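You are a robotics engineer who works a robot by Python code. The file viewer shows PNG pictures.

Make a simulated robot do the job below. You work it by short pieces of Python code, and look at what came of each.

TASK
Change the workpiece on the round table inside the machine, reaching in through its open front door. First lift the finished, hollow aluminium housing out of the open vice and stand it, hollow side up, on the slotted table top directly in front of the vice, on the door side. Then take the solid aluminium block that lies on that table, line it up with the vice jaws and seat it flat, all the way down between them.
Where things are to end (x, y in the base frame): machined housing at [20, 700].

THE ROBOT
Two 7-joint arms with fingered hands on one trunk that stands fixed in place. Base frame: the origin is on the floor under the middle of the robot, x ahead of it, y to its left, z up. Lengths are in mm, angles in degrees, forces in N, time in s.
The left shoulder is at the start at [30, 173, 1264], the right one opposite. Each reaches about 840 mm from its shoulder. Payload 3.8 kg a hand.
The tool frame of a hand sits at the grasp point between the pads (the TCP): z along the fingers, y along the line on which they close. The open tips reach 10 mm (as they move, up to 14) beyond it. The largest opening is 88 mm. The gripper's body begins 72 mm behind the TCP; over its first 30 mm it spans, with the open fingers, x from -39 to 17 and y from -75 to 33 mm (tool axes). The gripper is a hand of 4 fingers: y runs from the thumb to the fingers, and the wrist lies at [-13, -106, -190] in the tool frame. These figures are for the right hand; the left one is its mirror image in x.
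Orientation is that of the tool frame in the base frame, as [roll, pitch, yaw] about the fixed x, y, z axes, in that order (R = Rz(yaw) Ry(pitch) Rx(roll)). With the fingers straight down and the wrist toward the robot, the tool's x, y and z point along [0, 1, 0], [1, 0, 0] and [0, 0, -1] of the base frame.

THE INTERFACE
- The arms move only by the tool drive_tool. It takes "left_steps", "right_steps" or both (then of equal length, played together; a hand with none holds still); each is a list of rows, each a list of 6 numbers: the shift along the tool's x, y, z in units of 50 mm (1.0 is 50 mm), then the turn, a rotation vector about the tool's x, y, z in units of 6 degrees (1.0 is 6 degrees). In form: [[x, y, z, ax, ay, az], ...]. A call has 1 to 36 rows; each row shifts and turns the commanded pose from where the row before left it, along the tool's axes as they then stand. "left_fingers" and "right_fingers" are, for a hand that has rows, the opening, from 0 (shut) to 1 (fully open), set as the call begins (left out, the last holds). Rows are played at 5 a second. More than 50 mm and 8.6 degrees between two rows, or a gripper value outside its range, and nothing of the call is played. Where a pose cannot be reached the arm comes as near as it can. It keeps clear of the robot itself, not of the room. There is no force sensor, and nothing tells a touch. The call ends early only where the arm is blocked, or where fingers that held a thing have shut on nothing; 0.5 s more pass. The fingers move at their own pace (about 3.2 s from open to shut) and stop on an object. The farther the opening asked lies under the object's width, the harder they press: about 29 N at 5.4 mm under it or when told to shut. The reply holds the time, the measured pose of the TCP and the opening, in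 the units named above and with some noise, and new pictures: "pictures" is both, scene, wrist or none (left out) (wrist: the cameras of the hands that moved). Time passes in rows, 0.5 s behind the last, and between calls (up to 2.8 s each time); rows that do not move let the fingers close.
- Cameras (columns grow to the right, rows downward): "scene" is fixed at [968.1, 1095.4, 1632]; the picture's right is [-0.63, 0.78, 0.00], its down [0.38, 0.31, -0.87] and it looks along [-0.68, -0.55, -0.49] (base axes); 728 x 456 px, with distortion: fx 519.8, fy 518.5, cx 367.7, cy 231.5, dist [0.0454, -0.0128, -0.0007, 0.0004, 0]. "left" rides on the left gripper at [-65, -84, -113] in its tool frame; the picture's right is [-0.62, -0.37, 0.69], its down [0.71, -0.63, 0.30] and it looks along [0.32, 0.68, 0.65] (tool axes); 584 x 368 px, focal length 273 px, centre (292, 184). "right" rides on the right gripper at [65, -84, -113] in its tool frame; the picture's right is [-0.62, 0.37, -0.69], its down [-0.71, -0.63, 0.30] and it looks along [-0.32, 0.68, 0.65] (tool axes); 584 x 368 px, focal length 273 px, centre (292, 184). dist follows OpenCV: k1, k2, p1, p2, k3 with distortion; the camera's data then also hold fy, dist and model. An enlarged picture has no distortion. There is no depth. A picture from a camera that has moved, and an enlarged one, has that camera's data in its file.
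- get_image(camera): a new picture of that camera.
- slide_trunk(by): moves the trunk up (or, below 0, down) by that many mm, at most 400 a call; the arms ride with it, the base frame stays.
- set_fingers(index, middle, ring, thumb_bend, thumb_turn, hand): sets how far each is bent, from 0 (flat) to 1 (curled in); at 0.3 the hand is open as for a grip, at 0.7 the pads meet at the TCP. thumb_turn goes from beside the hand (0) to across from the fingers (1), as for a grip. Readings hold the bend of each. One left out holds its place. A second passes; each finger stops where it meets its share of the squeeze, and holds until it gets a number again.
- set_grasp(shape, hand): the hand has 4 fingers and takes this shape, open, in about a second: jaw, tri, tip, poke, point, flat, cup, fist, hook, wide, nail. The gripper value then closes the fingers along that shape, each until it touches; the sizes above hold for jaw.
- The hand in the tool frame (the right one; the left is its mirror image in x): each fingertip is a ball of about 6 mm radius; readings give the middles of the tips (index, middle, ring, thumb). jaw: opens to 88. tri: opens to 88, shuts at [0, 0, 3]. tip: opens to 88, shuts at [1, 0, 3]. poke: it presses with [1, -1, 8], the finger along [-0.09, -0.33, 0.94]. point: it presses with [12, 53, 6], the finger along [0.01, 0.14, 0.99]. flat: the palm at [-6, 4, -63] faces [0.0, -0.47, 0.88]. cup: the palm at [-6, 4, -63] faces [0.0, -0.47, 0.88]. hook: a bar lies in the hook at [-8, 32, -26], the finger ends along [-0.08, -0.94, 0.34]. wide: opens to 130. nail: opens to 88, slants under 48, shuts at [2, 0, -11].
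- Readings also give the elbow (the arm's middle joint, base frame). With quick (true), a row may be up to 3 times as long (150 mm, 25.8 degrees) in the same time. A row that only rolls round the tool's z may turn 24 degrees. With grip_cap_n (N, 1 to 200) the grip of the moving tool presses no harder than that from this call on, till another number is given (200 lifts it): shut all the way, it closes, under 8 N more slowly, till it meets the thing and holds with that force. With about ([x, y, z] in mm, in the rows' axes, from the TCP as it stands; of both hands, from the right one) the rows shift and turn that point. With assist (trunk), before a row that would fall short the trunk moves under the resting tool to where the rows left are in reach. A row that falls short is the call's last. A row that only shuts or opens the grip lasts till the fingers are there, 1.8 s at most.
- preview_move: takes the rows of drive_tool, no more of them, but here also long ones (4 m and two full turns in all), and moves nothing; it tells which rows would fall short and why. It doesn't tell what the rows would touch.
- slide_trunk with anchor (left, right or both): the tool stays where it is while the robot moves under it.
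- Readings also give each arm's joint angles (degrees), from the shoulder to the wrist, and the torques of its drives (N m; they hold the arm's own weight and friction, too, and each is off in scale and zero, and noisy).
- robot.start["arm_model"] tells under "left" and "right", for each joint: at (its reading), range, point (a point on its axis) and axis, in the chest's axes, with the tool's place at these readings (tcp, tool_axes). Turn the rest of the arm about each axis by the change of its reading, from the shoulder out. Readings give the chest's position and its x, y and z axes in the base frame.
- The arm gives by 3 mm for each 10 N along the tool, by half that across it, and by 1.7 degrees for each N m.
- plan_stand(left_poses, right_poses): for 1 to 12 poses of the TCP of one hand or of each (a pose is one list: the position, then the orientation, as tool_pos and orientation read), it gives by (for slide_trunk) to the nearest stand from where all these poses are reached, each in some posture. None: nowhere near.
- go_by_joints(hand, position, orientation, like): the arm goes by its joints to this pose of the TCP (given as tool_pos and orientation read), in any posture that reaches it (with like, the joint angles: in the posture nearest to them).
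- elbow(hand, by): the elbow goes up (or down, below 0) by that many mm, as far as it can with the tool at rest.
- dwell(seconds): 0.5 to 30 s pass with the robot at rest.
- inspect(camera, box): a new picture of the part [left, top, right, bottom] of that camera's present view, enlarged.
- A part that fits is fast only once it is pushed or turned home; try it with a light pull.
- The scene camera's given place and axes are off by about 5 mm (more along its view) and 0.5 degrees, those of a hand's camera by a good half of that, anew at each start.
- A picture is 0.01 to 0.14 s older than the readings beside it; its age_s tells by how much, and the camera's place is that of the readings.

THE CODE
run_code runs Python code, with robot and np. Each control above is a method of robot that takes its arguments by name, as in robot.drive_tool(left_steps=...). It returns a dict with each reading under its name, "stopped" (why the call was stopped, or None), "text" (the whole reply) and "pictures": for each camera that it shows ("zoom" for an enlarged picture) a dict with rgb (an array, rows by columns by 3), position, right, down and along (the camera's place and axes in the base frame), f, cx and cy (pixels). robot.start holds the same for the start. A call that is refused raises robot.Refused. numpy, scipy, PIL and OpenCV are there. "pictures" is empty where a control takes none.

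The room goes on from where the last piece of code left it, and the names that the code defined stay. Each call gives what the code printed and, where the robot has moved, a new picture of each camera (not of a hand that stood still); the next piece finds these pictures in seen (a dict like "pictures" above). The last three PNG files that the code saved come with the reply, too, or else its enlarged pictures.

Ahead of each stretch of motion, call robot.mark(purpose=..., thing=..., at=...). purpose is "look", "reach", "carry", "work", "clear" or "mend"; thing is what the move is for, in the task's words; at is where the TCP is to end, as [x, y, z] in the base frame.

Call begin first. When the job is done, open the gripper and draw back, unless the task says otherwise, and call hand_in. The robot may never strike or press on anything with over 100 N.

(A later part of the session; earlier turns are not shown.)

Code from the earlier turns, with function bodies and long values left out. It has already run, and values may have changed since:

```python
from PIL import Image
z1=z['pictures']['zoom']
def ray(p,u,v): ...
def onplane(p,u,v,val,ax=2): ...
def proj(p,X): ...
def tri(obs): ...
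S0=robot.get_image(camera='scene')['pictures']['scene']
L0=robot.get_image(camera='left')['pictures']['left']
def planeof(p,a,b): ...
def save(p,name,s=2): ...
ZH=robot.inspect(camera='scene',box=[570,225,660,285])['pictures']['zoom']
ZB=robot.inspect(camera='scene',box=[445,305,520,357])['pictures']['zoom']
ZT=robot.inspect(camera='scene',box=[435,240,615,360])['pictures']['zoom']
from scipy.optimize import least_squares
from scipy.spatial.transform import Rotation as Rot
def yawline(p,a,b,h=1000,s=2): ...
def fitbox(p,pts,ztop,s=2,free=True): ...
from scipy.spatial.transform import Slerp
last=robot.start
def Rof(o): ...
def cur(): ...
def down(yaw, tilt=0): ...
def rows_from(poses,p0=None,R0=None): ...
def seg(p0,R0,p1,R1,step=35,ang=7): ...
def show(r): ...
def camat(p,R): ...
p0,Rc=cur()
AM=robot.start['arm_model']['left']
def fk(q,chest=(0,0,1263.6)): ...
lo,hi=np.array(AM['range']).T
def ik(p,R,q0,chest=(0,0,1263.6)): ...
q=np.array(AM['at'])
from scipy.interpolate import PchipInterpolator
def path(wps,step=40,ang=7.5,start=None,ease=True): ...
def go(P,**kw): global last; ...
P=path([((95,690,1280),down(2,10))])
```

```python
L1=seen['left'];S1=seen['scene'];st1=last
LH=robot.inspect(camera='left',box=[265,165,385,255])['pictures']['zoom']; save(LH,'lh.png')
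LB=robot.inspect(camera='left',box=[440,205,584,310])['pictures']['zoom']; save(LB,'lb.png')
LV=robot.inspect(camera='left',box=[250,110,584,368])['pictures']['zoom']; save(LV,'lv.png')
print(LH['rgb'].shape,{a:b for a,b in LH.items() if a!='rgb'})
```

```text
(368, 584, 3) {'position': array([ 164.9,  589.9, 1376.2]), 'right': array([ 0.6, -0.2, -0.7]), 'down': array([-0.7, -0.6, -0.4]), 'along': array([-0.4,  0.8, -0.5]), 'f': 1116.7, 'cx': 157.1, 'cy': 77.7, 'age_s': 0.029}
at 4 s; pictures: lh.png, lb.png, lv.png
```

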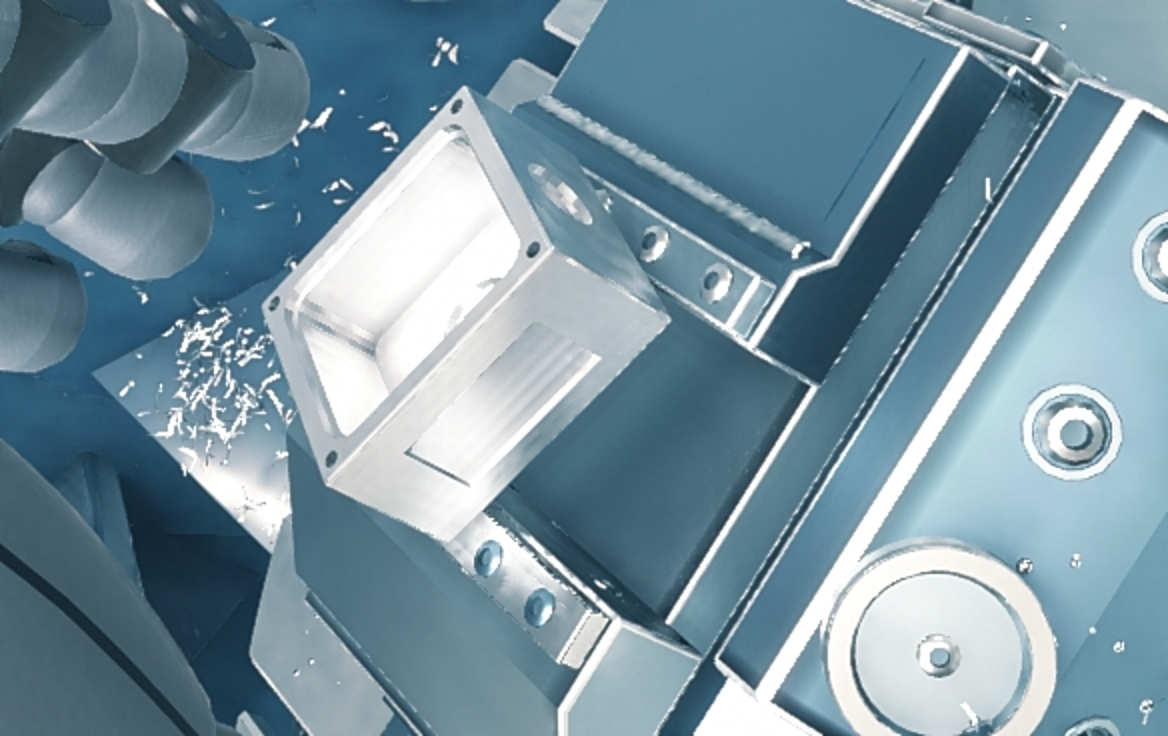

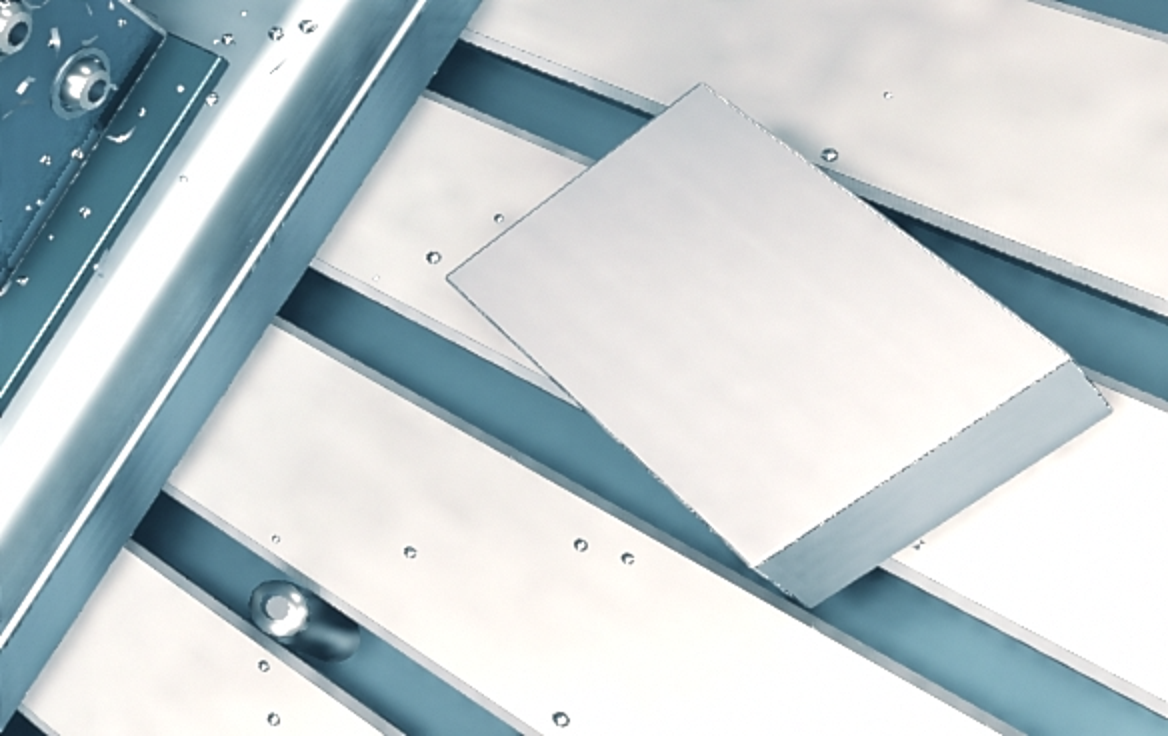

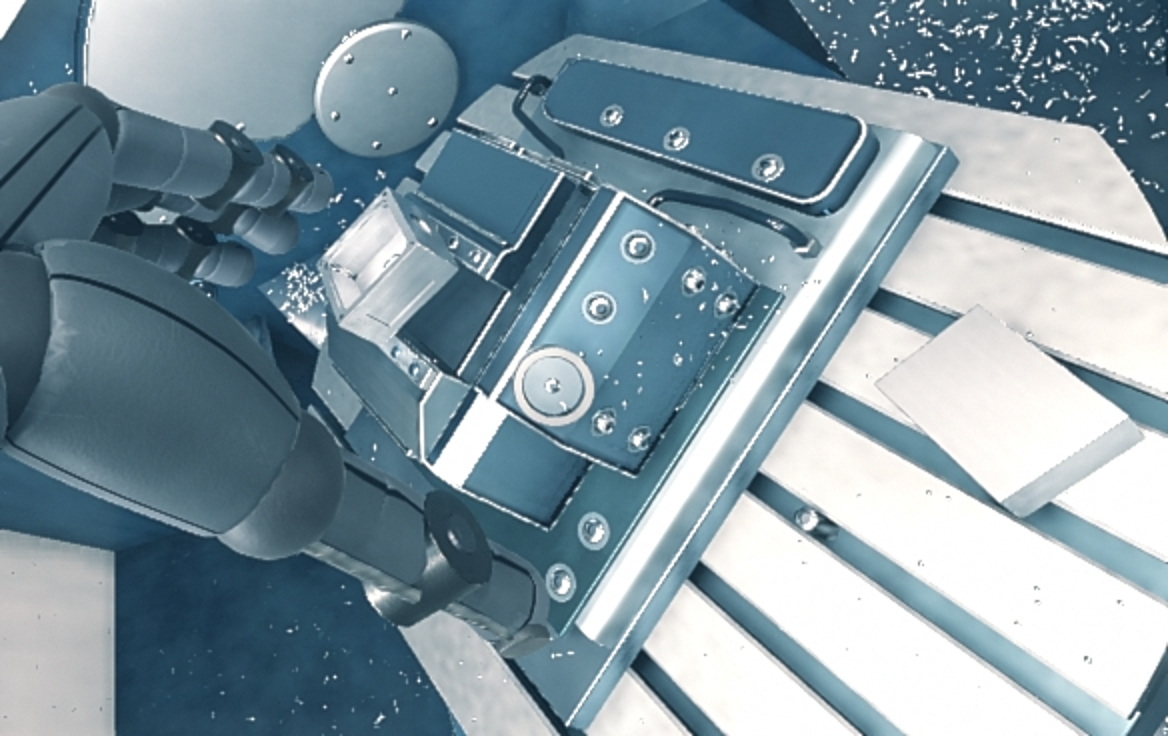

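```python
def o2(p,u,v,s=2): return (p,(u+0.5)/s-0.5,(v+0.5)/s-0.5)
OBS={
'h--':[o2(ZH,645,140),o2(LH,331,459)],
'h-+':[o2(ZH,1060,258),o2(LH,275,302)],
'h++':[o2(ZH,940,472),o2(LH,458,106)],
'h+-':[o2(ZH,511,345),o2(LH,533,249)],
'hc+-':[o2(ZH,470,354),o2(LH,553,247)],
'hb+-':[o2(ZH,416,579),o2(LH,670,320)],
'nb1':[o2(ZH,378,611),o2(LH,711,283)],
'nb2':[o2(ZH,566,640),o2(LH,649,243)],
'fb1':[o2(ZH,299,314),o2(LH,535,607)],
'fb2':[o2(ZH,461,338),o2(LH,484,558)],
'nbar_in':[o2(ZH,303,590),o2(LH,727,326)],
'nbar_out':[o2(ZH,300,637),o2(LH,756,277)],
'fbar_in':[o2(ZH,208,335),o2(LH,594,612)],
'fbar_out':[o2(ZH,208,293),o2(LH,559,663)],
'fjaw_top':[o2(ZH,188,376),o2(LH,615,620)],
'fjaw_bot':[o2(ZH,157,528),o2(LH,698,657)],
'b--':[o2(ZB,552,104),o2(LB,755,568)],
'b-+':[o2(ZB,1076,318),o2(LB,446,277)],
'b++':[o2(ZB,861,584),o2(LB,702,83)],
'b+-':[o2(ZB,326,357),o2(LB,1071,359)],
'bb+-':[o2(ZB,303,583),o2(LB,1112,409)],
'bolt':[o2(ZB,1155,143),o2(LB,277,608)],
'd1':[o2(ZB,1020,270),o2(LB,410,552)],
'd2':[o2(ZB,741,158),o2(LB,561,719)],
'd3':[o2(ZB,1199,610),o2(LB,433,257)],
'd4':[o2(ZB,727,815),o2(LB,829,155)],
'd5':[o2(ZB,1088,61),o2(LB,274,719)],
'd6':[o2(ZB,1138,107),o2(LB,264,666)],
'd7':[o2(ZB,1213,241),o2(LB,276,539)],
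'd8':[o2(ZB,1133,675),o2(LB,499,218)],
'gauge':[o2(ZT,939,191),o2(LH,939,657)],
}
for k,v in OBS.items(): print(k,*tri(v))
```

```text
h-- [ -34.2  900.1 1113.4] [array([-4.8,  5. ]), array([-4.4, -0.9])]
h-+ [ -35.9  951.2 1113.1] [array([-6. ,  6.5]), array([-5., -1.])]
h++ [  24.4  953.5 1111.1] [array([-7. ,  6.8]), array([-5.4, -1.1])]
h+- [  26.5  902.6 1111.6] [array([-5.1,  4.7]), array([-4.4, -0.9])]
hc+- [  30.5  899.1 1111. ] [array([-4.3,  3.9]), array([-3.8, -0.7])]
hb+- [  29.   898.9 1076.2] [array([-5.2,  4.2]), array([-4.2, -0.8])]
nb1 [  40.7  897.8 1076.7] [array([-5.5,  4.3]), array([-4.5, -0.9])]
nb2 [  33.1  918.8 1076.8] [array([-6.1,  5. ]), array([-4.7, -0.9])]
fb1 [ -23.7  865.5 1078.8] [array([-4. ,  3.5]), array([-3.6, -0.8])]
fb2 [ -30.8  884.7 1078.8] [array([-4.4,  4. ]), array([-3.8, -0.8])]
nbar_in [  38.6  888.  1074.9] [array([-5. ,  3.9]), array([-4.2, -0.8])]
nbar_out [  49.1  891.6 1074.9] [array([-3.8,  2.9]), array([-3.2, -0.6])]
fbar_in [ -13.6  856.8 1076.6] [array([-5.4,  4.5]), array([-4.8, -1.1])]
fbar_out [ -24.9  853.  1076.8] [array([-4.5,  3.9]), array([-4.1, -0.9])]
fjaw_top [ -12.7  856.1 1070.8] [array([-3.3,  2.7]), array([-3. , -0.6])]
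fjaw_bot [ -13.1  856.4 1046.2] [array([-3.9,  2.9]), array([-3.4, -0.8])]
b-- [138.3 711.3 934.3] [array([-4.8,  0.7]), array([-4.6, -1.4])]
b-+ [135.9 780.1 934.5] [array([-5.7,  1.4]), array([-4.2, -1. ])]
b++ [194.4 782.1 934.2] [array([-6.2,  1.1]), array([-4.9, -0.8])]
b+- [196.7 713.6 933.4] [array([-5.1,  0.3]), array([-5.4, -1.2])]
bb+- [197.  713.9 898.9] [array([-5.3,  0.3]), array([-5.5, -1.3])]
bolt [ 60.9 758.3 903.5] [array([-5.8,  1.6]), array([-4.1, -1.4])]
d1 [ 89.6 754.6 899.3] [array([-5. ,  1.2]), array([-3.8, -1.1])]
d2 [ 90.9 716.4 899. ] [array([-4.4,  0.8]), array([-3.8, -1.3])]
d3 [134.6 800.2 899.3] [array([-6.2,  1.5]), array([-4.2, -1. ])]
d4 [201.  772.8 898.6] [array([-6.3,  0.8]), array([-5.1, -0.9])]
d5 [ 45.3 742.2 899.4] [array([-4.5,  1.2]), array([-3.3, -1.2])]
d6 [ 50.3 751.6 899.6] [array([-4.9,  1.4]), array([-3.6, -1.2])]
d7 [ 69.3 771.  899.4] [array([-5.3,  1.5]), array([-3.7, -1.1])]
d8 [149.9 799.  899.1] [array([-6.7,  1.5]), array([-4.6, -1. ])]
gauge [  29.2  824.3 1041.3] [array([-2.1,  1.3]), array([-3.8, -0.9])]
at 4 s; pictures: none, as the robot has not moved
```

```python
ZF=robot.inspect(camera='scene',box=[440,85,560,165])['pictures']['zoom']
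import cv2
def overlay(p,name,pts=(),lines=(),s=2):
    im=np.array(Image.fromarray(p['rgb']).resize((p['rgb'].shape[1]*s,p['rgb'].shape[0]*s),Image.BICUBIC))
    def px(X): 
        u=(proj(p,X)+0.5)*s-0.5; return tuple(int(round(a*16)) for a in u)
    for X in pts: cv2.circle(im,px(X),4*16,(255,0,0),1,cv2.LINE_AA,4)
    for A,B in lines: cv2.line(im,px(A),px(B),(255,0,0),1,cv2.LINE_AA,4)
    Image.fromarray(im).save(name)
def boxlines(c,R,dims):
    c=np.array(c,float);h=np.array(dims)/2;L=[]
    for ax in range(3):
        for a in(-1,1):
            for b in(-1,1):
                v=np.roll([1,a,b],ax);w=np.roll([-1,a,b],ax);L.append((c+R.apply(v*h),c+R.apply(w*h)))
    return L
def Rz(a): return Rot.from_euler('z',a,degrees=True)
p,R=cur()
overlay(ZF,'zf.png',[p+R.apply(t) for t in last['left_fingertips']]+[p],boxlines(p+R.apply([5,0,3]),Rz(2),(58,69,35)))
overlay(ZT,'zt.png',[],boxlines((20,700,916.5),Rz(2.4),(68,58,35)))
LJ=robot.inspect(camera='left',box=[305,185,365,250])['pictures']['zoom']; save(LJ,'lj.png',3)
```

```text
at 4 s; pictures: zf.png, zt.png, lj.png
```

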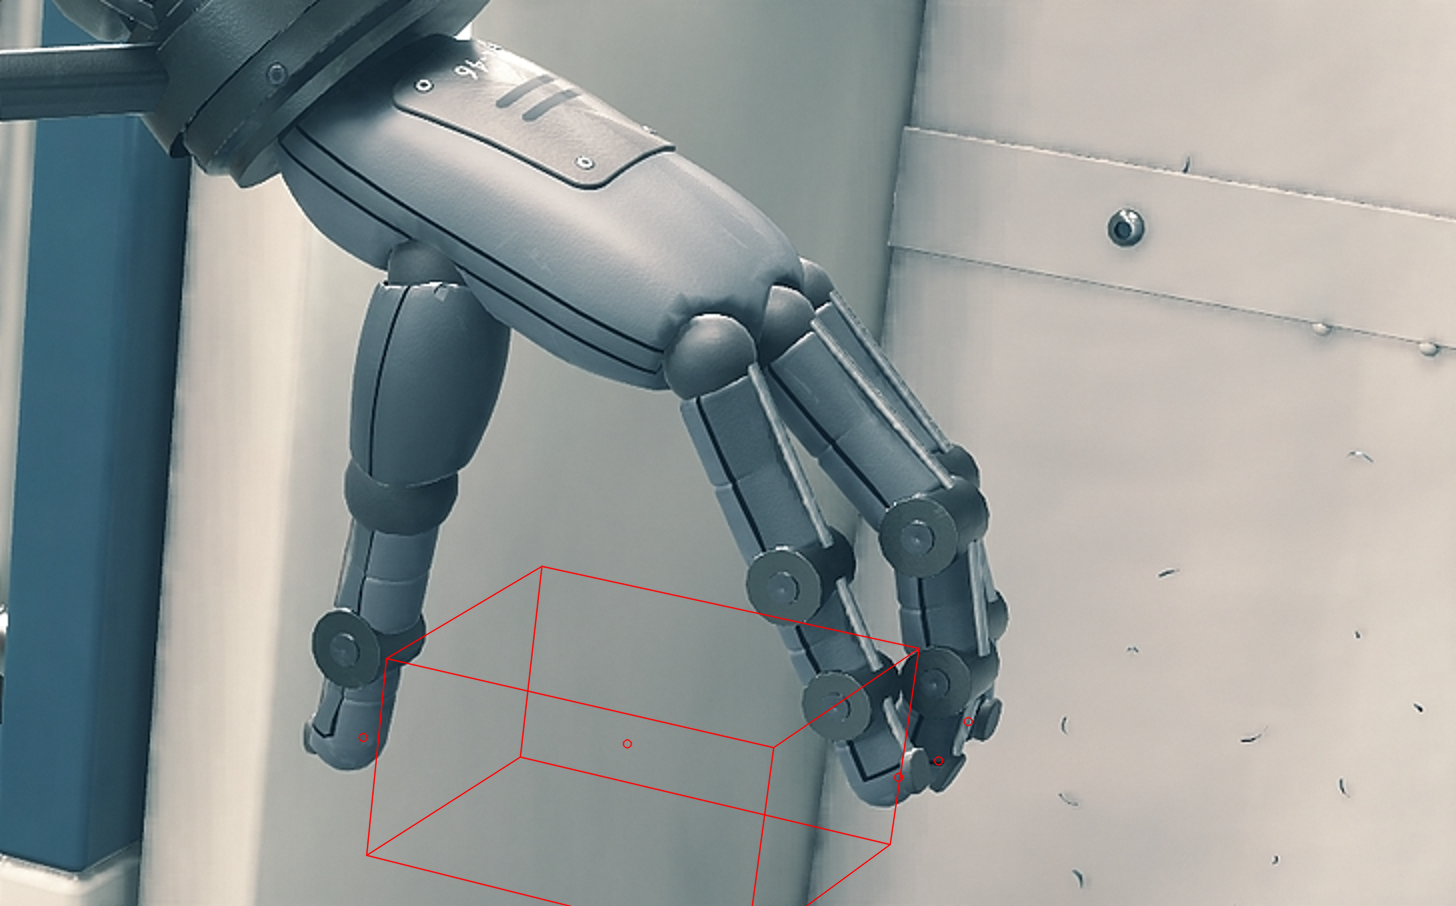

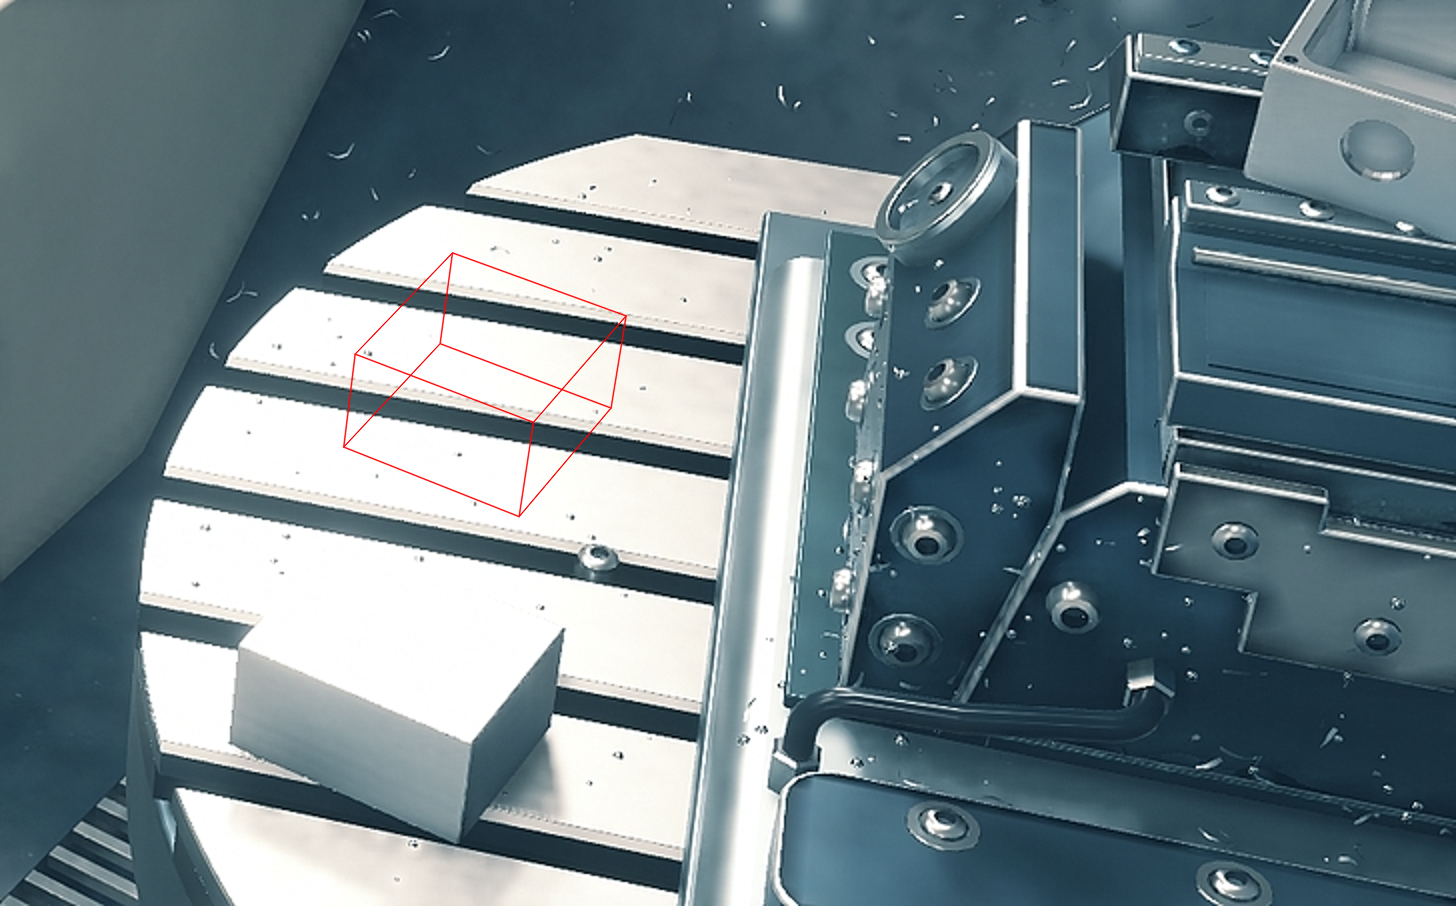

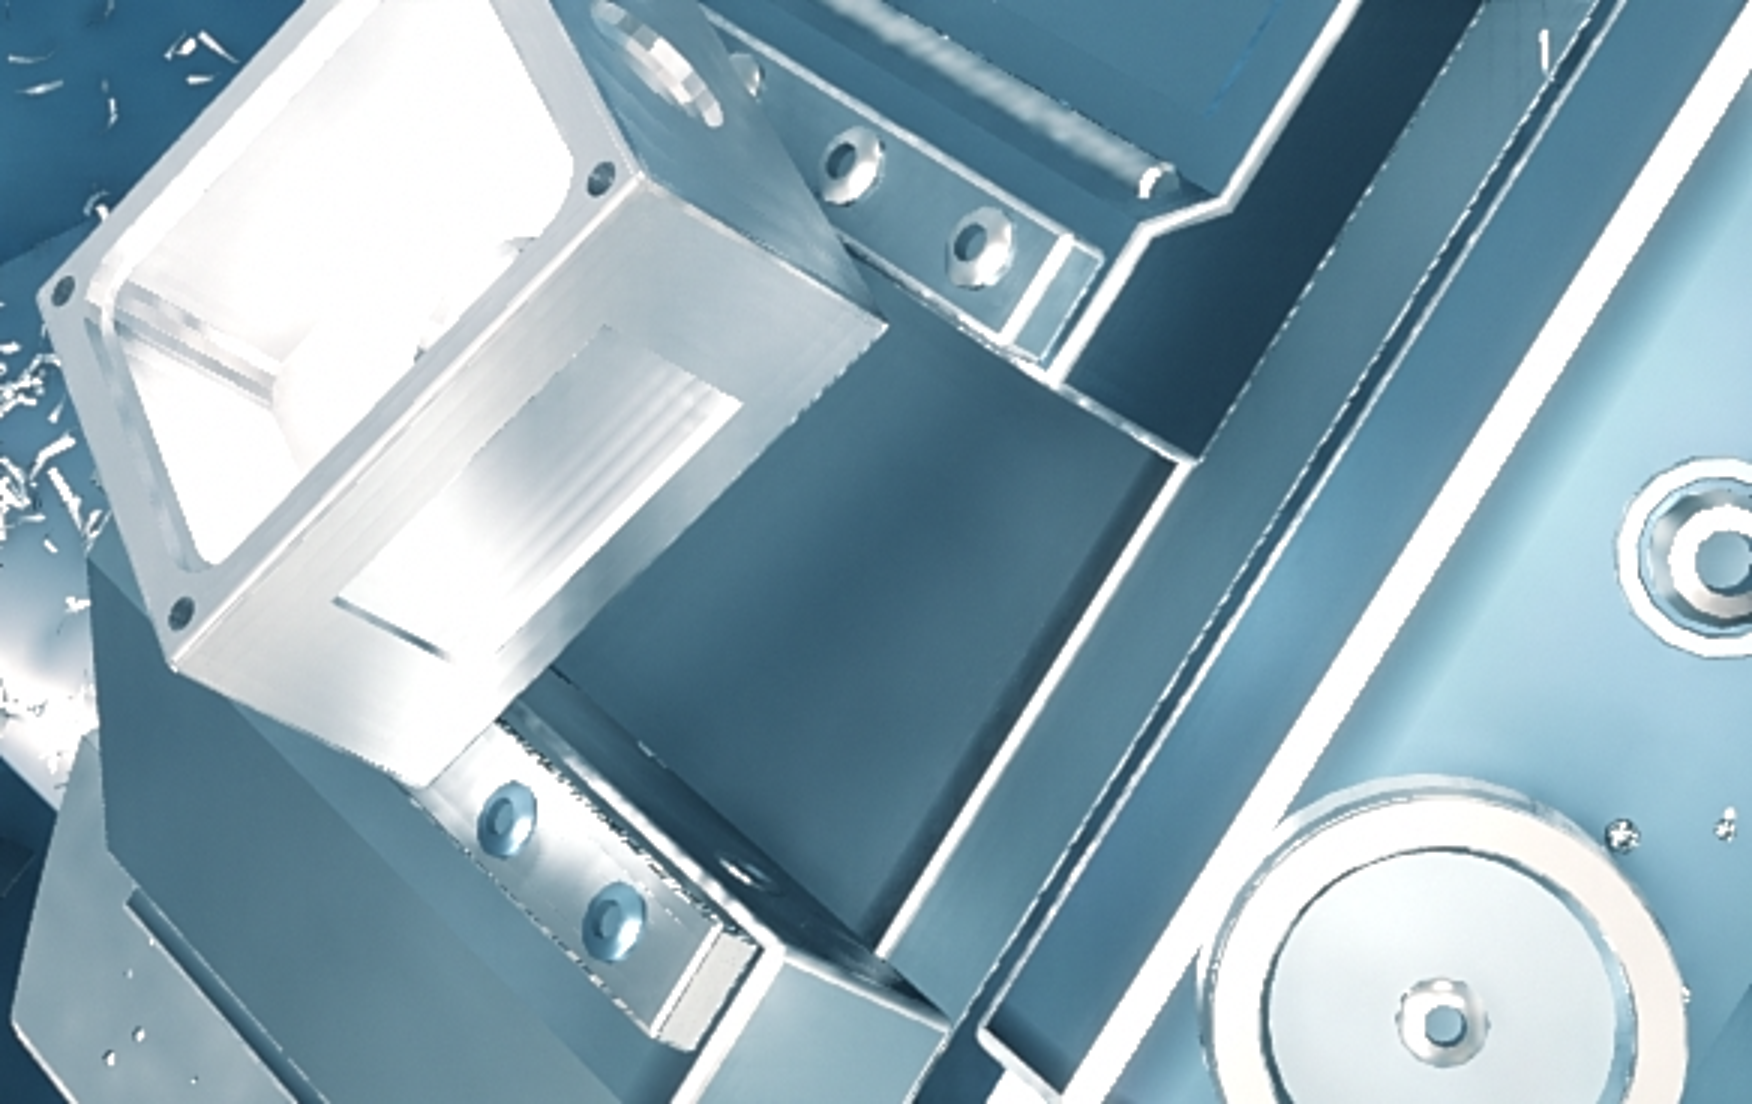

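```python
RG=down(2.4,10)
P=path([((12,893,1205),RG),((-1,926,1145),RG)])
print(len(P),robot.preview_move(left_steps=rows_from(P+[((-1,926,1097),RG)]))['text'])
robot.mark(purpose='reach',thing='machined housing',at=[-1,926,1097])
go(P)
st2=last
p,R=cur()
print(proj(last['pictures']['left'],(-5,927,1094)) if last['pictures'] else None)
L2=robot.get_image(camera='left')['pictures']['left']
c=proj(L2,(-5,927,1094));print(c)
LH2=robot.inspect(camera='left',box=[int(c[0]-80),int(c[1]-70),int(c[0]+140),int(c[1]+85)])['pictures']['zoom']; save(LH2,'lh2.png')
ZH2=robot.inspect(camera='scene',box=[555,190,695,285])['pictures']['zoom']
overlay(ZH2,'zh2.png',[p+R.apply(t) for t in last['left_fingertips']]+[p])
```

```text
10 every row is in reach
left fingertips at the last pose, as now bent (base frame): [[3.0, 975.0, 1105.0], [-11.0, 976.0, 1104.0], [-25.0, 975.0, 1107.0], [2.0, 878.0, 1089.0]]
stopped None
clock 6.5
left_tool_pos [-0.9, 926.8, 1145.6]
left_orientation [169.8, -0.1, -177.6]
left_opening 87.9
left_bend [0.3, 0.3, 0.3, 0.3, 0.97]
left_fingertips [[-5.1, 49.7, 1.5], [9.6, 50.3, 3.1], [22.9, 49.9, 0.4], [0.5, -49.5, 1.6]]
left_joint angles [100.4, 52.5, 25.6, 29.2, -26.9, 33.6, 7.9]
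left_joint torques [0.5, -19.62, 1.42, -5.57, 0.06, -0.59, 0.06]
left_elbow [-1.8, 490.2, 1335.7]
chest position [0.1, 0.2, 1263.7]
None
[357.5 262.4]
at 7 s; pictures: scene, left, lh2.png, zh2.png
```

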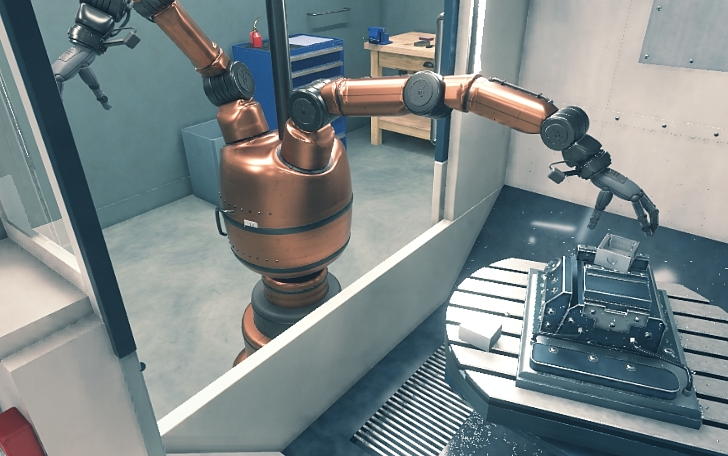

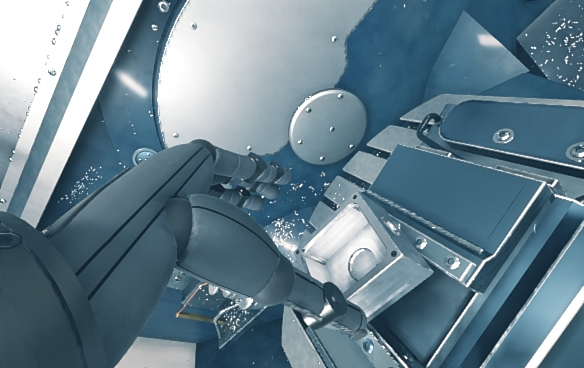

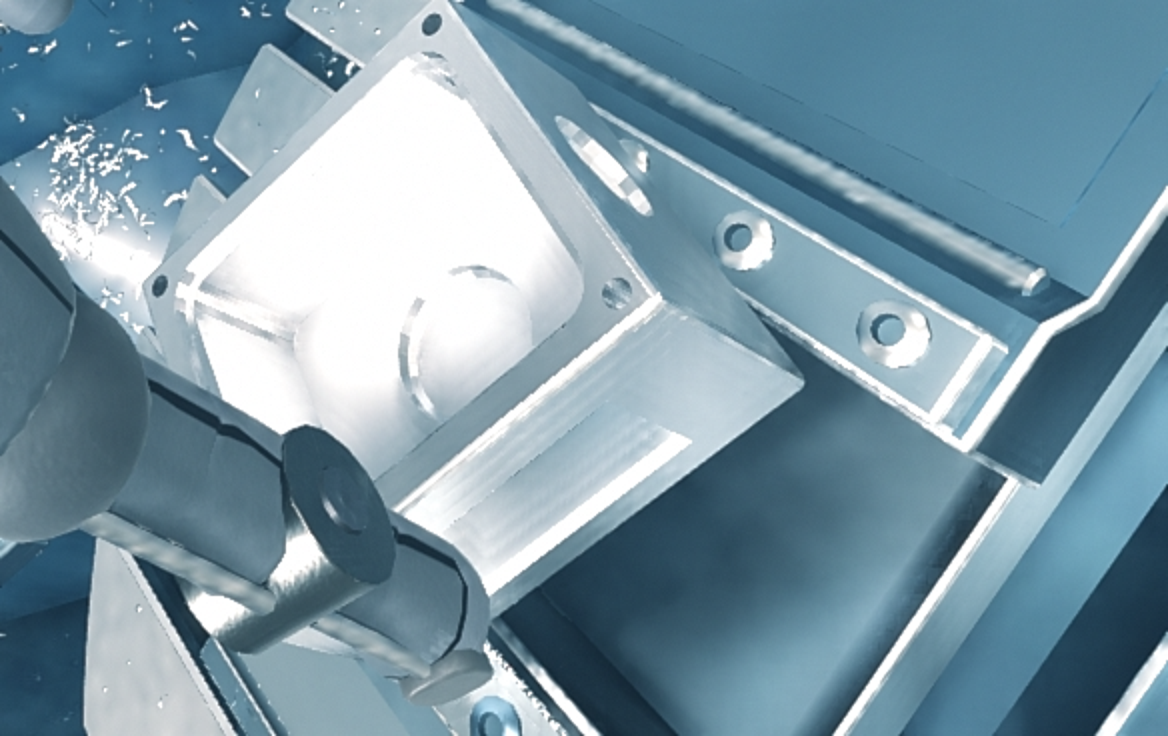

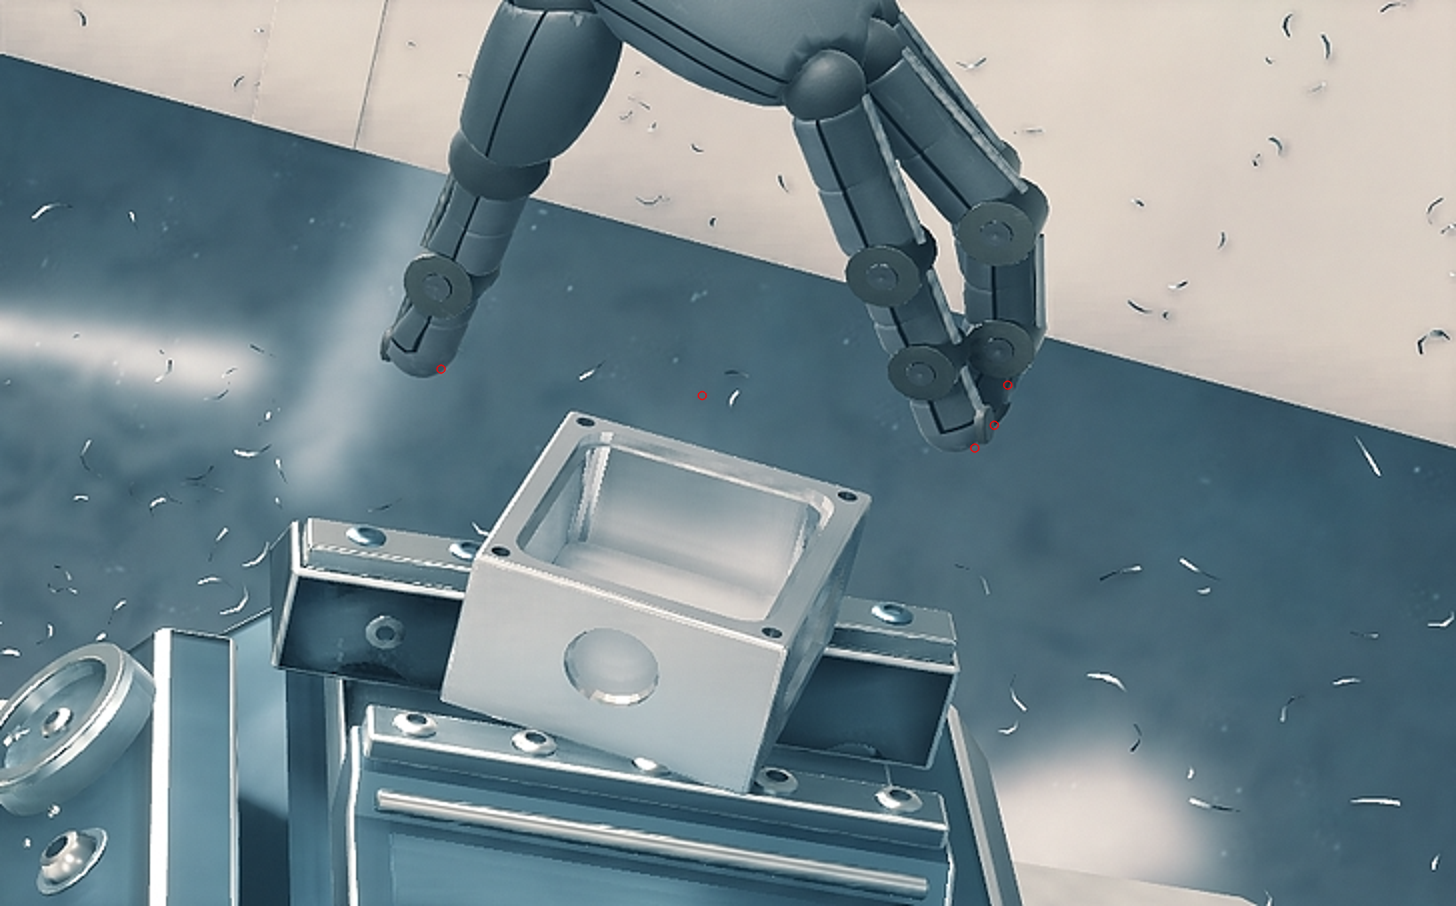

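```python
LF2=robot.inspect(camera='left',box=[215,140,315,220])['pictures']['zoom']
overlay(LF2,'lf2.png',[p+R.apply(t) for t in last['left_fingertips']]+[p])
LT2=robot.inspect(camera='left',box=[290,270,450,368])['pictures']['zoom']
overlay(LT2,'lt2.png',[p+R.apply(t) for t in last['left_fingertips']]+[p])
LV2=robot.inspect(camera='left',box=[280,80,584,270])['pictures']['zoom']; save(LV2,'lv2.png')
np.set_printoptions(precision=4,suppress=True)
for q_ in (L2,LH2,LF2,LT2,LV2,L1,LH,LB,LV,LJ): print(q_['position'],q_['along'],q_['right'])
for st,q_ in ((st2,L2),(st1,L1),(robot.start,L0)):
    Rr=Rof(st['left_orientation']).inv();print(Rr.apply(q_['position']-st['left_tool_pos']),Rr.apply(q_['along']),Rr.apply(q_['right']))
np.set_printoptions(precision=1,suppress=True)
```

```text
[  69.1  826.9 1243.6] [-0.3589  0.7723 -0.5242] [ 0.6281 -0.2156 -0.7476]
[  69.1  826.9 1243.6] [-0.3589  0.7723 -0.5242] [ 0.6281 -0.2156 -0.7476]
[  69.1  826.9 1243.6] [-0.3589  0.7723 -0.5242] [ 0.6281 -0.2156 -0.7476]
[  69.1  826.9 1243.6] [-0.3589  0.7723 -0.5242] [ 0.6281 -0.2156 -0.7476]
[  69.1  826.9 1243.6] [-0.3589  0.7723 -0.5242] [ 0.6281 -0.2156 -0.7476]
[ 164.9  589.9 1376.2] [-0.3521  0.7723 -0.5287] [ 0.6267 -0.225  -0.746 ]
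[ 164.9  589.9 1376.2] [-0.3521  0.7723 -0.5287] [ 0.6267 -0.225  -0.746 ]
[ 164.9  589.9 1376.2] [-0.3521  0.7723 -0.5287] [ 0.6267 -0.225  -0.746 ]
[ 164.9  589.9 1376.2] [-0.3521  0.7723 -0.5287] [ 0.6267 -0.225  -0.746 ]
[ 164.9  589.9 1376.2] [-0.3521  0.7723 -0.5287] [ 0.6267 -0.225  -0.746 ]
[ -65.5841  -83.7453 -114.7583] [0.3253 0.6813 0.6558] [-0.6198 -0.3701  0.6919]
[ -67.3347  -83.2067 -113.537 ] [0.324  0.6826 0.655 ] [-0.6198 -0.3699  0.6921]
[ -64.8025  -82.9    -113.2133] [0.3232 0.6836 0.6545] [-0.6211 -0.3685  0.6917]
at 7 s; pictures: lf2.png, lt2.png, lv2.png
```

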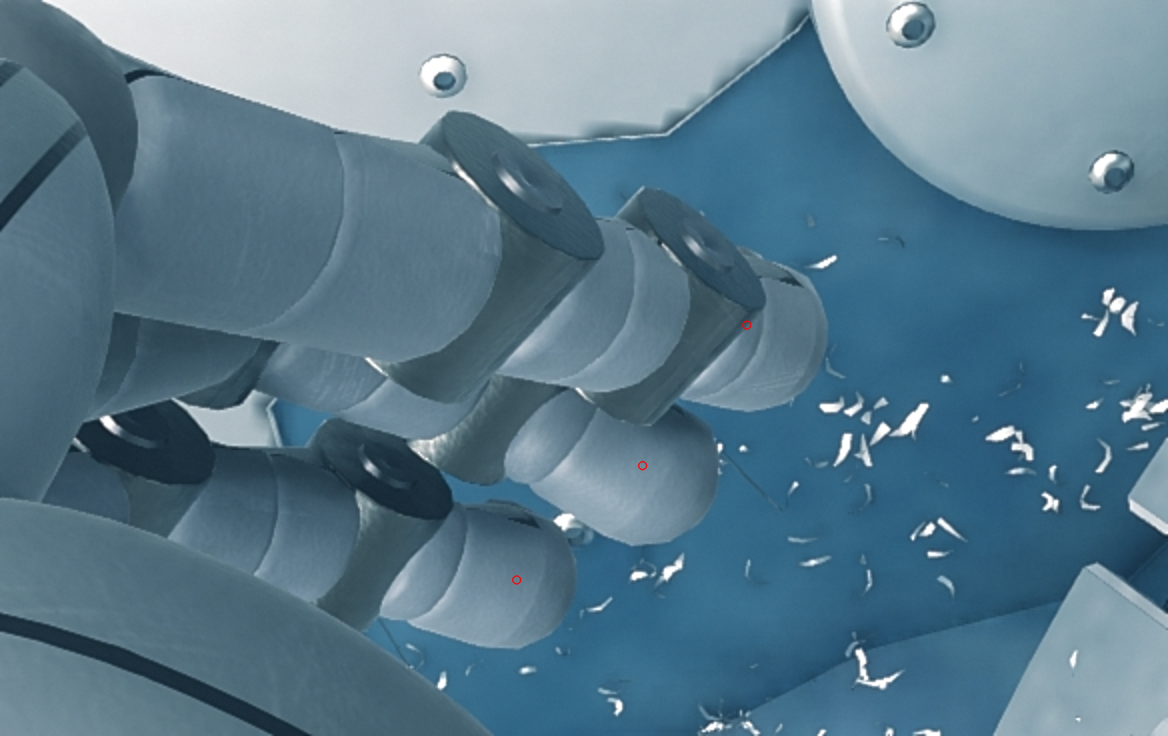

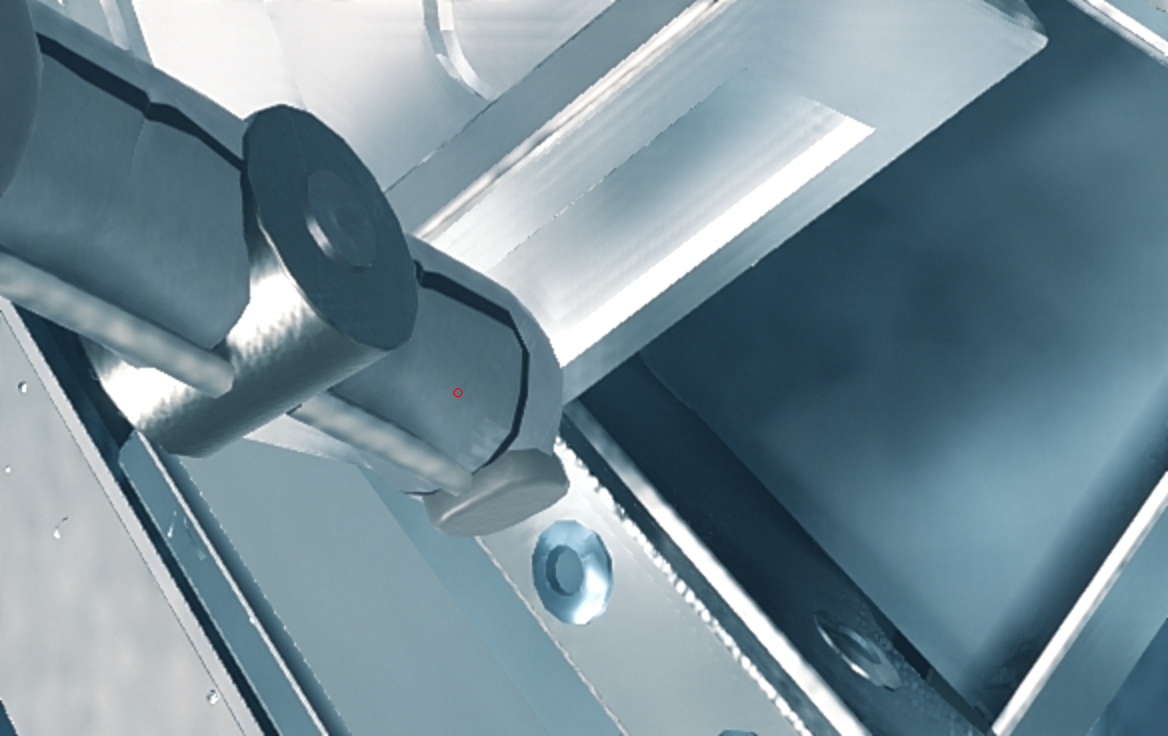

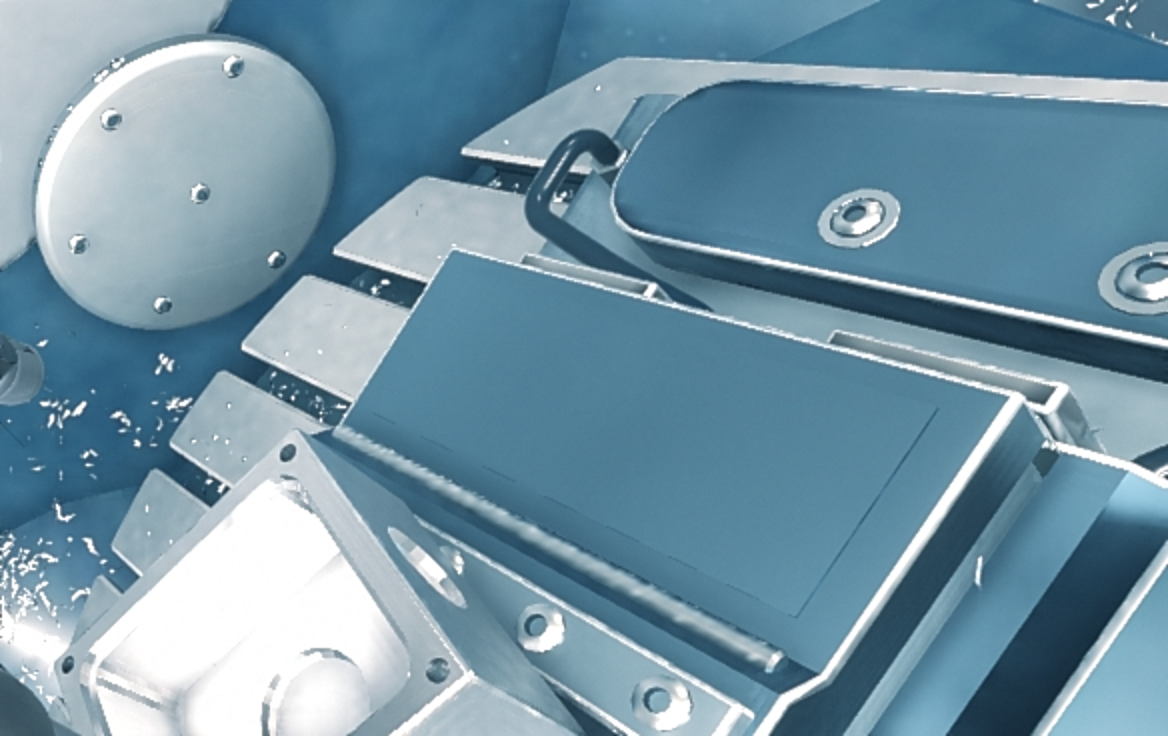

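```python
CT=np.array([-65.3,-83.6,-113.4])
_a=np.array([0.3242,0.6825,0.6551]);_r=np.array([-0.6202,-0.3695,0.6919]);_a/=np.linalg.norm(_a);_r-=_a*(_a@_r);_r/=np.linalg.norm(_r)
CR=np.array([_r,np.cross(_a,_r),_a]).T
def camM(p): return Rot.from_matrix(np.array([p['right'],p['down'],p['along']]).T).as_matrix()
def toolof(p):
    R=camM(p)@CR.T; return np.array(p['position'])-R@CT,Rot.from_matrix(R)
for q_ in (L0,L1,L2): t=toolof(q_);print(t[0],np.round(t[1].as_euler('xyz',degrees=True),2).tolist())
OBS['h++']+=[o2(LH2,432,24)];OBS['h-+']+=[o2(LH2,160,286)];OBS['h+-']+=[o2(LH2,617,294)]
OBS['hb+-']+=[o2(LH2,804,381)];OBS['nb1']+=[o2(LH2,887,328)];OBS['nb2']+=[o2(LH2,737,237)];OBS['fb2']+=[o2(LT2,564,571)]
OBS['nb1'][1]=o2(LJ,969,242,3);OBS['nb2'][1]=o2(LJ,841,160,3);OBS['fb2'][1]=o2(LJ,500,818,3);OBS['fb1'][1]=o2(LJ,606,920,3)
OBS['nbar_in']=[o2(ZH,303,590),o2(LJ,1003,335,3),o2(LH2,932,416)]
OBS['nbar_out']=[o2(ZH,300,637),o2(LJ,1066,234,3),o2(LH2,985,336)]
OBS['pb3']=[(z1,505,306),o2(LV,609,115),o2(LV2,853,213)]
OBS['pb2']=[(z1,433,290),o2(LV,675,137),o2(LV2,1153,274)]
OBS['pb1']=[(z1,357,274),o2(LV,767,165)]
OBS['grate']=[(S0,350,441),(L0,515,308.5)]
# hand features: (scene pic,u,v,wrist pic at that pose) or wrist observation
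HOBS={'tdisc':[o2(ZF,343,650)+(L1,),o2(ZH2,435,286)+(L2,),o2(LT2,342,217)+(L2,)],
'ipip':[o2(ZF,783,587)+(L1,),o2(ZH2,880,277)+(L2,),o2(LF2,530,181)+(L2,)],
'idip':[o2(ZF,835,707)+(L1,),o2(ZH2,921,372)+(L2,),o2(LF2,708,246)+(L2,)]}
TIPS=[(st2['left_fingertips'][0],o2(LF2,750,331)),(st2['left_fingertips'][1],o2(LF2,645,471)),(st2['left_fingertips'][2],o2(LF2,507,578)),(st2['left_fingertips'][3],o2(LT2,448,383))]
def isscene(p): return abs(p['position'][0]-968.1)<0.01
def key(p): return tuple(np.round(p['position'],0))
def bundle():
    keys=sorted({key(o[0]) for v in OBS.values() for o in v if not isscene(o[0])}|{key(o[3]) for v in HOBS.values() for o in v})
    names=list(OBS);hn=list(HOBS)
    X0=[tri(OBS[k])[0] for k in names]
    x0=np.r_[np.zeros(12+6*len(keys)),np.ravel(X0),np.tile([0,0,-10.],len(hn))]
    cache={}
    def base(p):
        if id(p) not in cache: cache[id(p)]=(camM(p),None if isscene(p) else (toolof(p)[0],toolof(p)[1].as_matrix()),p)
        return cache[id(p)]
    def rv(v): return cv2.Rodrigues(np.radians(v))[0]
    def tool(p,x):
        t,R=base(p)[1]
        if key(p) in keys:
            e=x[12+6*keys.index(key(p)):][:6];t=t+e[:3];R=rv(e[3:])@R
        return t,R
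    def fix(p,x):
        if isscene(p): o=p['position']+x[:3];M=rv(x[3:6])@base(p)[0]
        else:
            t,R=tool(p,x);o=t+R@(CT+x[6:9]);M=R@rv(x[9:12])@CR
        q=dict(p);q.update(position=o,right=M[:,0],down=M[:,1],along=M[:,2]);return q
    n0=12+6*len(keys)
    def res(q,X,u,v,mm=0.15):
        dist=(X-q['position'])@q['along'];sg=np.hypot(0.6,mm*q['f']/dist);return (proj(q,X)-[u,v])/sg
    def f(x):
        r=[x[:3]/5,x[3:6]/0.5,x[6:9]/2.5,x[9:12]/0.3]
        for i in range(len(keys)): r+=[x[12+6*i:][:3]/0.4,x[15+6*i:][:3]/0.08]
        for i,k in enumerate(names):
            for p,u,v in OBS[k]: r.append(res(fix(p,x),x[n0+3*i:][:3],u,v))
        for i,k in enumerate(hn):
            for p,u,v,w in HOBS[k]:
                t,R=tool(w,x);r.append(res(fix(p,x),t+R@x[n0+3*len(names)+3*i:][:3],u,v,0.25))
        for T,(p,u,v) in TIPS:
            t,R=tool(p,x);r.append(res(fix(p,x),t+R@np.array(T),u,v,0.8))
        return np.concatenate(r)
    s=least_squares(f,x0,loss='soft_l1',x_scale='jac');x=s.x
    print('cost',s.cost,len(s.fun)-len(x),'params',np.round(x[:n0],2).tolist())
    return {k:x[n0+3*i:][:3] for i,k in enumerate(names+hn)},(lambda p:fix(p,x))
PT,FIX=bundle()
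for k,v in PT.items(): print(k,v,[proj(FIX(o[0]),v)-o[1:3] for o in OBS[k]] if k in OBS else '')
```

```text
[ 259.3  401.6 1334.1] [179.91, -0.02, 89.99]
[  95.9  689.3 1278.8] [170.2, -0.12, -178.03]
[  -0.8  926.2 1146.8] [169.89, -0.15, -177.55]
cost 19.040788206952673 74 params [9.92, 6.02, -0.36, -0.31, 0.04, -0.14, -1.04, -1.49, -1.19, -0.27, 0.13, -0.1, 0.13, -0.14, -0.1, -0.02, -0.01, -0.02, -0.14, 0.09, 0.1, 0.06, 0.01, 0.03, -0.02, 0.02, 0.0, 0.01, 0.01, 0.0]
h-- [ -37.1  904.1 1110.5] [array([-0.,  0.]), array([-0., -0.])]
h-+ [ -39.1  955.8 1110.2] [array([-0.1,  0. ]), array([-0.5,  0.5]), array([ 0.3, -0.5])]
h++ [  22.6  958.3 1108.4] [array([-0.4,  0.5]), array([-0.8, -0.3]), array([-0.2,  0.1])]
h+- [  24.7  906.6 1108.7] [array([-0.2,  0. ]), array([0.1, 0.1]), array([-0.2, -0.2])]
hc+- [  28.8  903.1 1108.1] [array([ 0.4, -0.4]), array([0.9, 0.1])]
hb+- [  27.4  902.9 1073.1] [array([ 0.1, -0. ]), array([ 0.2, -0.3]), array([-0.1,  0.3])]
nb1 [  39.8  901.9 1074. ] [array([ 0.1, -0.1]), array([ 0.4, -0.4]), array([-0.2,  0.4])]
nb2 [  31.9  923.1 1074. ] [array([-0.1,  0.1]), array([-0.1, -0.1]), array([-0. ,  0.1])]
fb1 [ -26.3  869.  1075.6] [array([ 0.1, -0.1]), array([0.2, 0. ])]
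fb2 [ -33.6  888.4 1075.6] [array([ 0.3, -0.3]), array([-0. ,  0.3]), array([ 0.5, -0.2])]
nbar_in [  37.1  891.9 1071.9] [array([ 0.2, -0.1]), array([0.1, 0.1]), array([ 0.1, -0. ])]
nbar_out [  47.7  895.8 1071.7] [array([ 2.9, -0.4]), array([0.3, 0.1]), array([0.6, 0.2])]
fbar_in [ -16.3  860.2 1073.4] [array([-0.5,  0.5]), array([-1.6, -0.1])]
fbar_out [ -27.6  856.3 1073.5] [array([-0.3,  0.3]), array([-0.5, -0.1])]
fjaw_top [ -15.1  859.4 1067.4] [array([ 0.5, -0.5]), array([1.2, 0.1])]
fjaw_bot [ -15.5  859.7 1042.6] [array([ 0.3, -0.3]), array([0.6, 0.1])]
b-- [138.4 712.7 930.4] [array([-0.6,  0.1]), array([-0.5, -0.1])]
b-+ [135.9 782.3 930.4] [array([-0.1,  0. ]), array([-0.1, -0. ])]
b++ [195.2 784.4 930.2] [array([-0.1,  0. ]), array([-0.1, -0. ])]
b+- [197.5 715.  929.6] [array([-0.4,  0.1]), array([-0.3, -0.1])]
bb+- [197.7 715.3 894.9] [array([ 0., -0.]), array([0., 0.])]
bolt [ 59.9 760.2 899.2] [array([-0.6,  0.2]), array([-0.7, -0.1])]
d1 [ 89.  756.4 895. ] [array([ 0.2, -0.1]), array([0.2, 0. ])]
d2 [ 90.4 717.8 894.8] [array([ 0.1, -0. ]), array([0.1, 0. ])]
d3 [134.6 802.6 895. ] [array([ 0.2, -0.1]), array([0.2, 0. ])]
d4 [201.8 774.9 894.4] [array([ 0.1, -0. ]), array([0.1, 0. ])]
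d5 [ 44.2 743.9 895.1] [array([ 0.2, -0.1]), array([0.2, 0. ])]
d6 [ 49.3 753.4 895.3] [array([-0.,  0.]), array([-0., -0.])]
d7 [ 68.4 773.  895.1] [array([ 0.1, -0. ]), array([0.1, 0. ])]
d8 [150.1 801.4 894.8] [array([-0.1,  0. ]), array([-0.1, -0. ])]
gauge [  27.4  827.2 1037.7] [array([-0.1,  0.1]), array([-0.1, -0. ])]
pb3 [ 138.5 1025.1  960.3] [array([ 0.2, -0.1]), array([ 0.3, -0.3]), array([0.1, 0.2])]
pb2 [157.4 966.5 959.4] [array([ 0.1, -0.1]), array([0.2, 0.5]), array([-0. , -0.2])]
pb1 [180.9 902.8 959.8] [array([-0.1,  0. ]), array([-0.1, -0. ])]
grate [250.5 447.4 418.9] [array([-0.2,  0. ]), array([-0. ,  0.2])]
tdisc [ -9.  -44.9 -16.2] 
ipip [-13.6  37.4 -30.5] 
idip [-11.7  44.8 -10.5]
at 7 s; pictures: none, as the robot has not moved
```

```python
def cur():
    return toolof(robot.get_image(camera='left')['pictures']['left'])
RG=down(2.3,10.5)
P=path([((-3.2,930.7,1095),RG)],step=22)
pv=robot.preview_move(left_steps=rows_from(P))['text'];print(len(P),pv)
if pv.startswith('every'):
    robot.mark(purpose='reach',thing='machined housing',at=[-3,931,1095])
    go(P)
    print(cur()[0])
    last=robot.drive_tool(left_steps=[[0]*6],left_fingers=0,grip_cap_n=15);show(last)
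    p,R=cur();print(p,R.as_euler('xyz',degrees=True))
    ZH3=robot.inspect(camera='scene',box=[555,200,695,290])['pictures']['zoom'];save(ZH3,'zh3.png')
    LH3=robot.inspect(camera='left',box=[220,140,440,340])['pictures']['zoom']; save(LH3,'lh3.png')
```

```text
5 every row is in reach
left fingertips at the last pose, as now bent (base frame): [[1.0, 980.0, 1101.0], [-13.0, 980.0, 1101.0], [-27.0, 979.0, 1103.0], [0.0, 882.0, 1084.0]]
stopped None
clock 7.8
left_tool_pos [-2.4, 930.9, 1094.9]
left_orientation [169.7, 0.4, -177.7]
left_opening 87.9
left_bend [0.3, 0.3, 0.3, 0.3, 0.97]
left_fingertips [[-5.1, 49.7, 1.5], [9.6, 50.3, 3.1], [22.9, 49.9, 0.4], [0.5, -49.5, 1.6]]
left_joint angles [99.6, 58.6, 24.9, 26.4, -26.7, 29.8, 7.1]
left_joint torques [0.42, -19.98, 1.46, -5.83, 0.11, -0.6, 0.03]
left_elbow [-5.3, 494.5, 1298.5]
chest position [0.0, 0.2, 1263.7]
[  -3.   930.5 1093.6]
stopped None
clock 9.7
left_tool_pos [-2.3, 930.6, 1095.3]
left_orientation [169.8, 0.4, -177.7]
left_opening 54.5
left_bend [0.45, 0.45, 0.45, 0.46, 0.99]
left_fingertips [[-5.0, 33.2, 2.6], [9.2, 33.5, 3.5], [23.0, 33.8, 0.5], [-1.1, -35.3, 2.5]]
left_joint angles [99.6, 58.5, 24.9, 26.4, -26.7, 29.9, 7.1]
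left_joint torques [0.43, -19.19, 1.44, -6.39, 0.13, -0.65, 0.0]
left_elbow [-4.9, 493.4, 1299.0]
chest position [0.1, 0.1, 1263.7]
[  -2.9  930.2 1094. ] [ 169.6    0.3 -177.6]
at 10 s; pictures: scene, left, zh3.png, lh3.png
```

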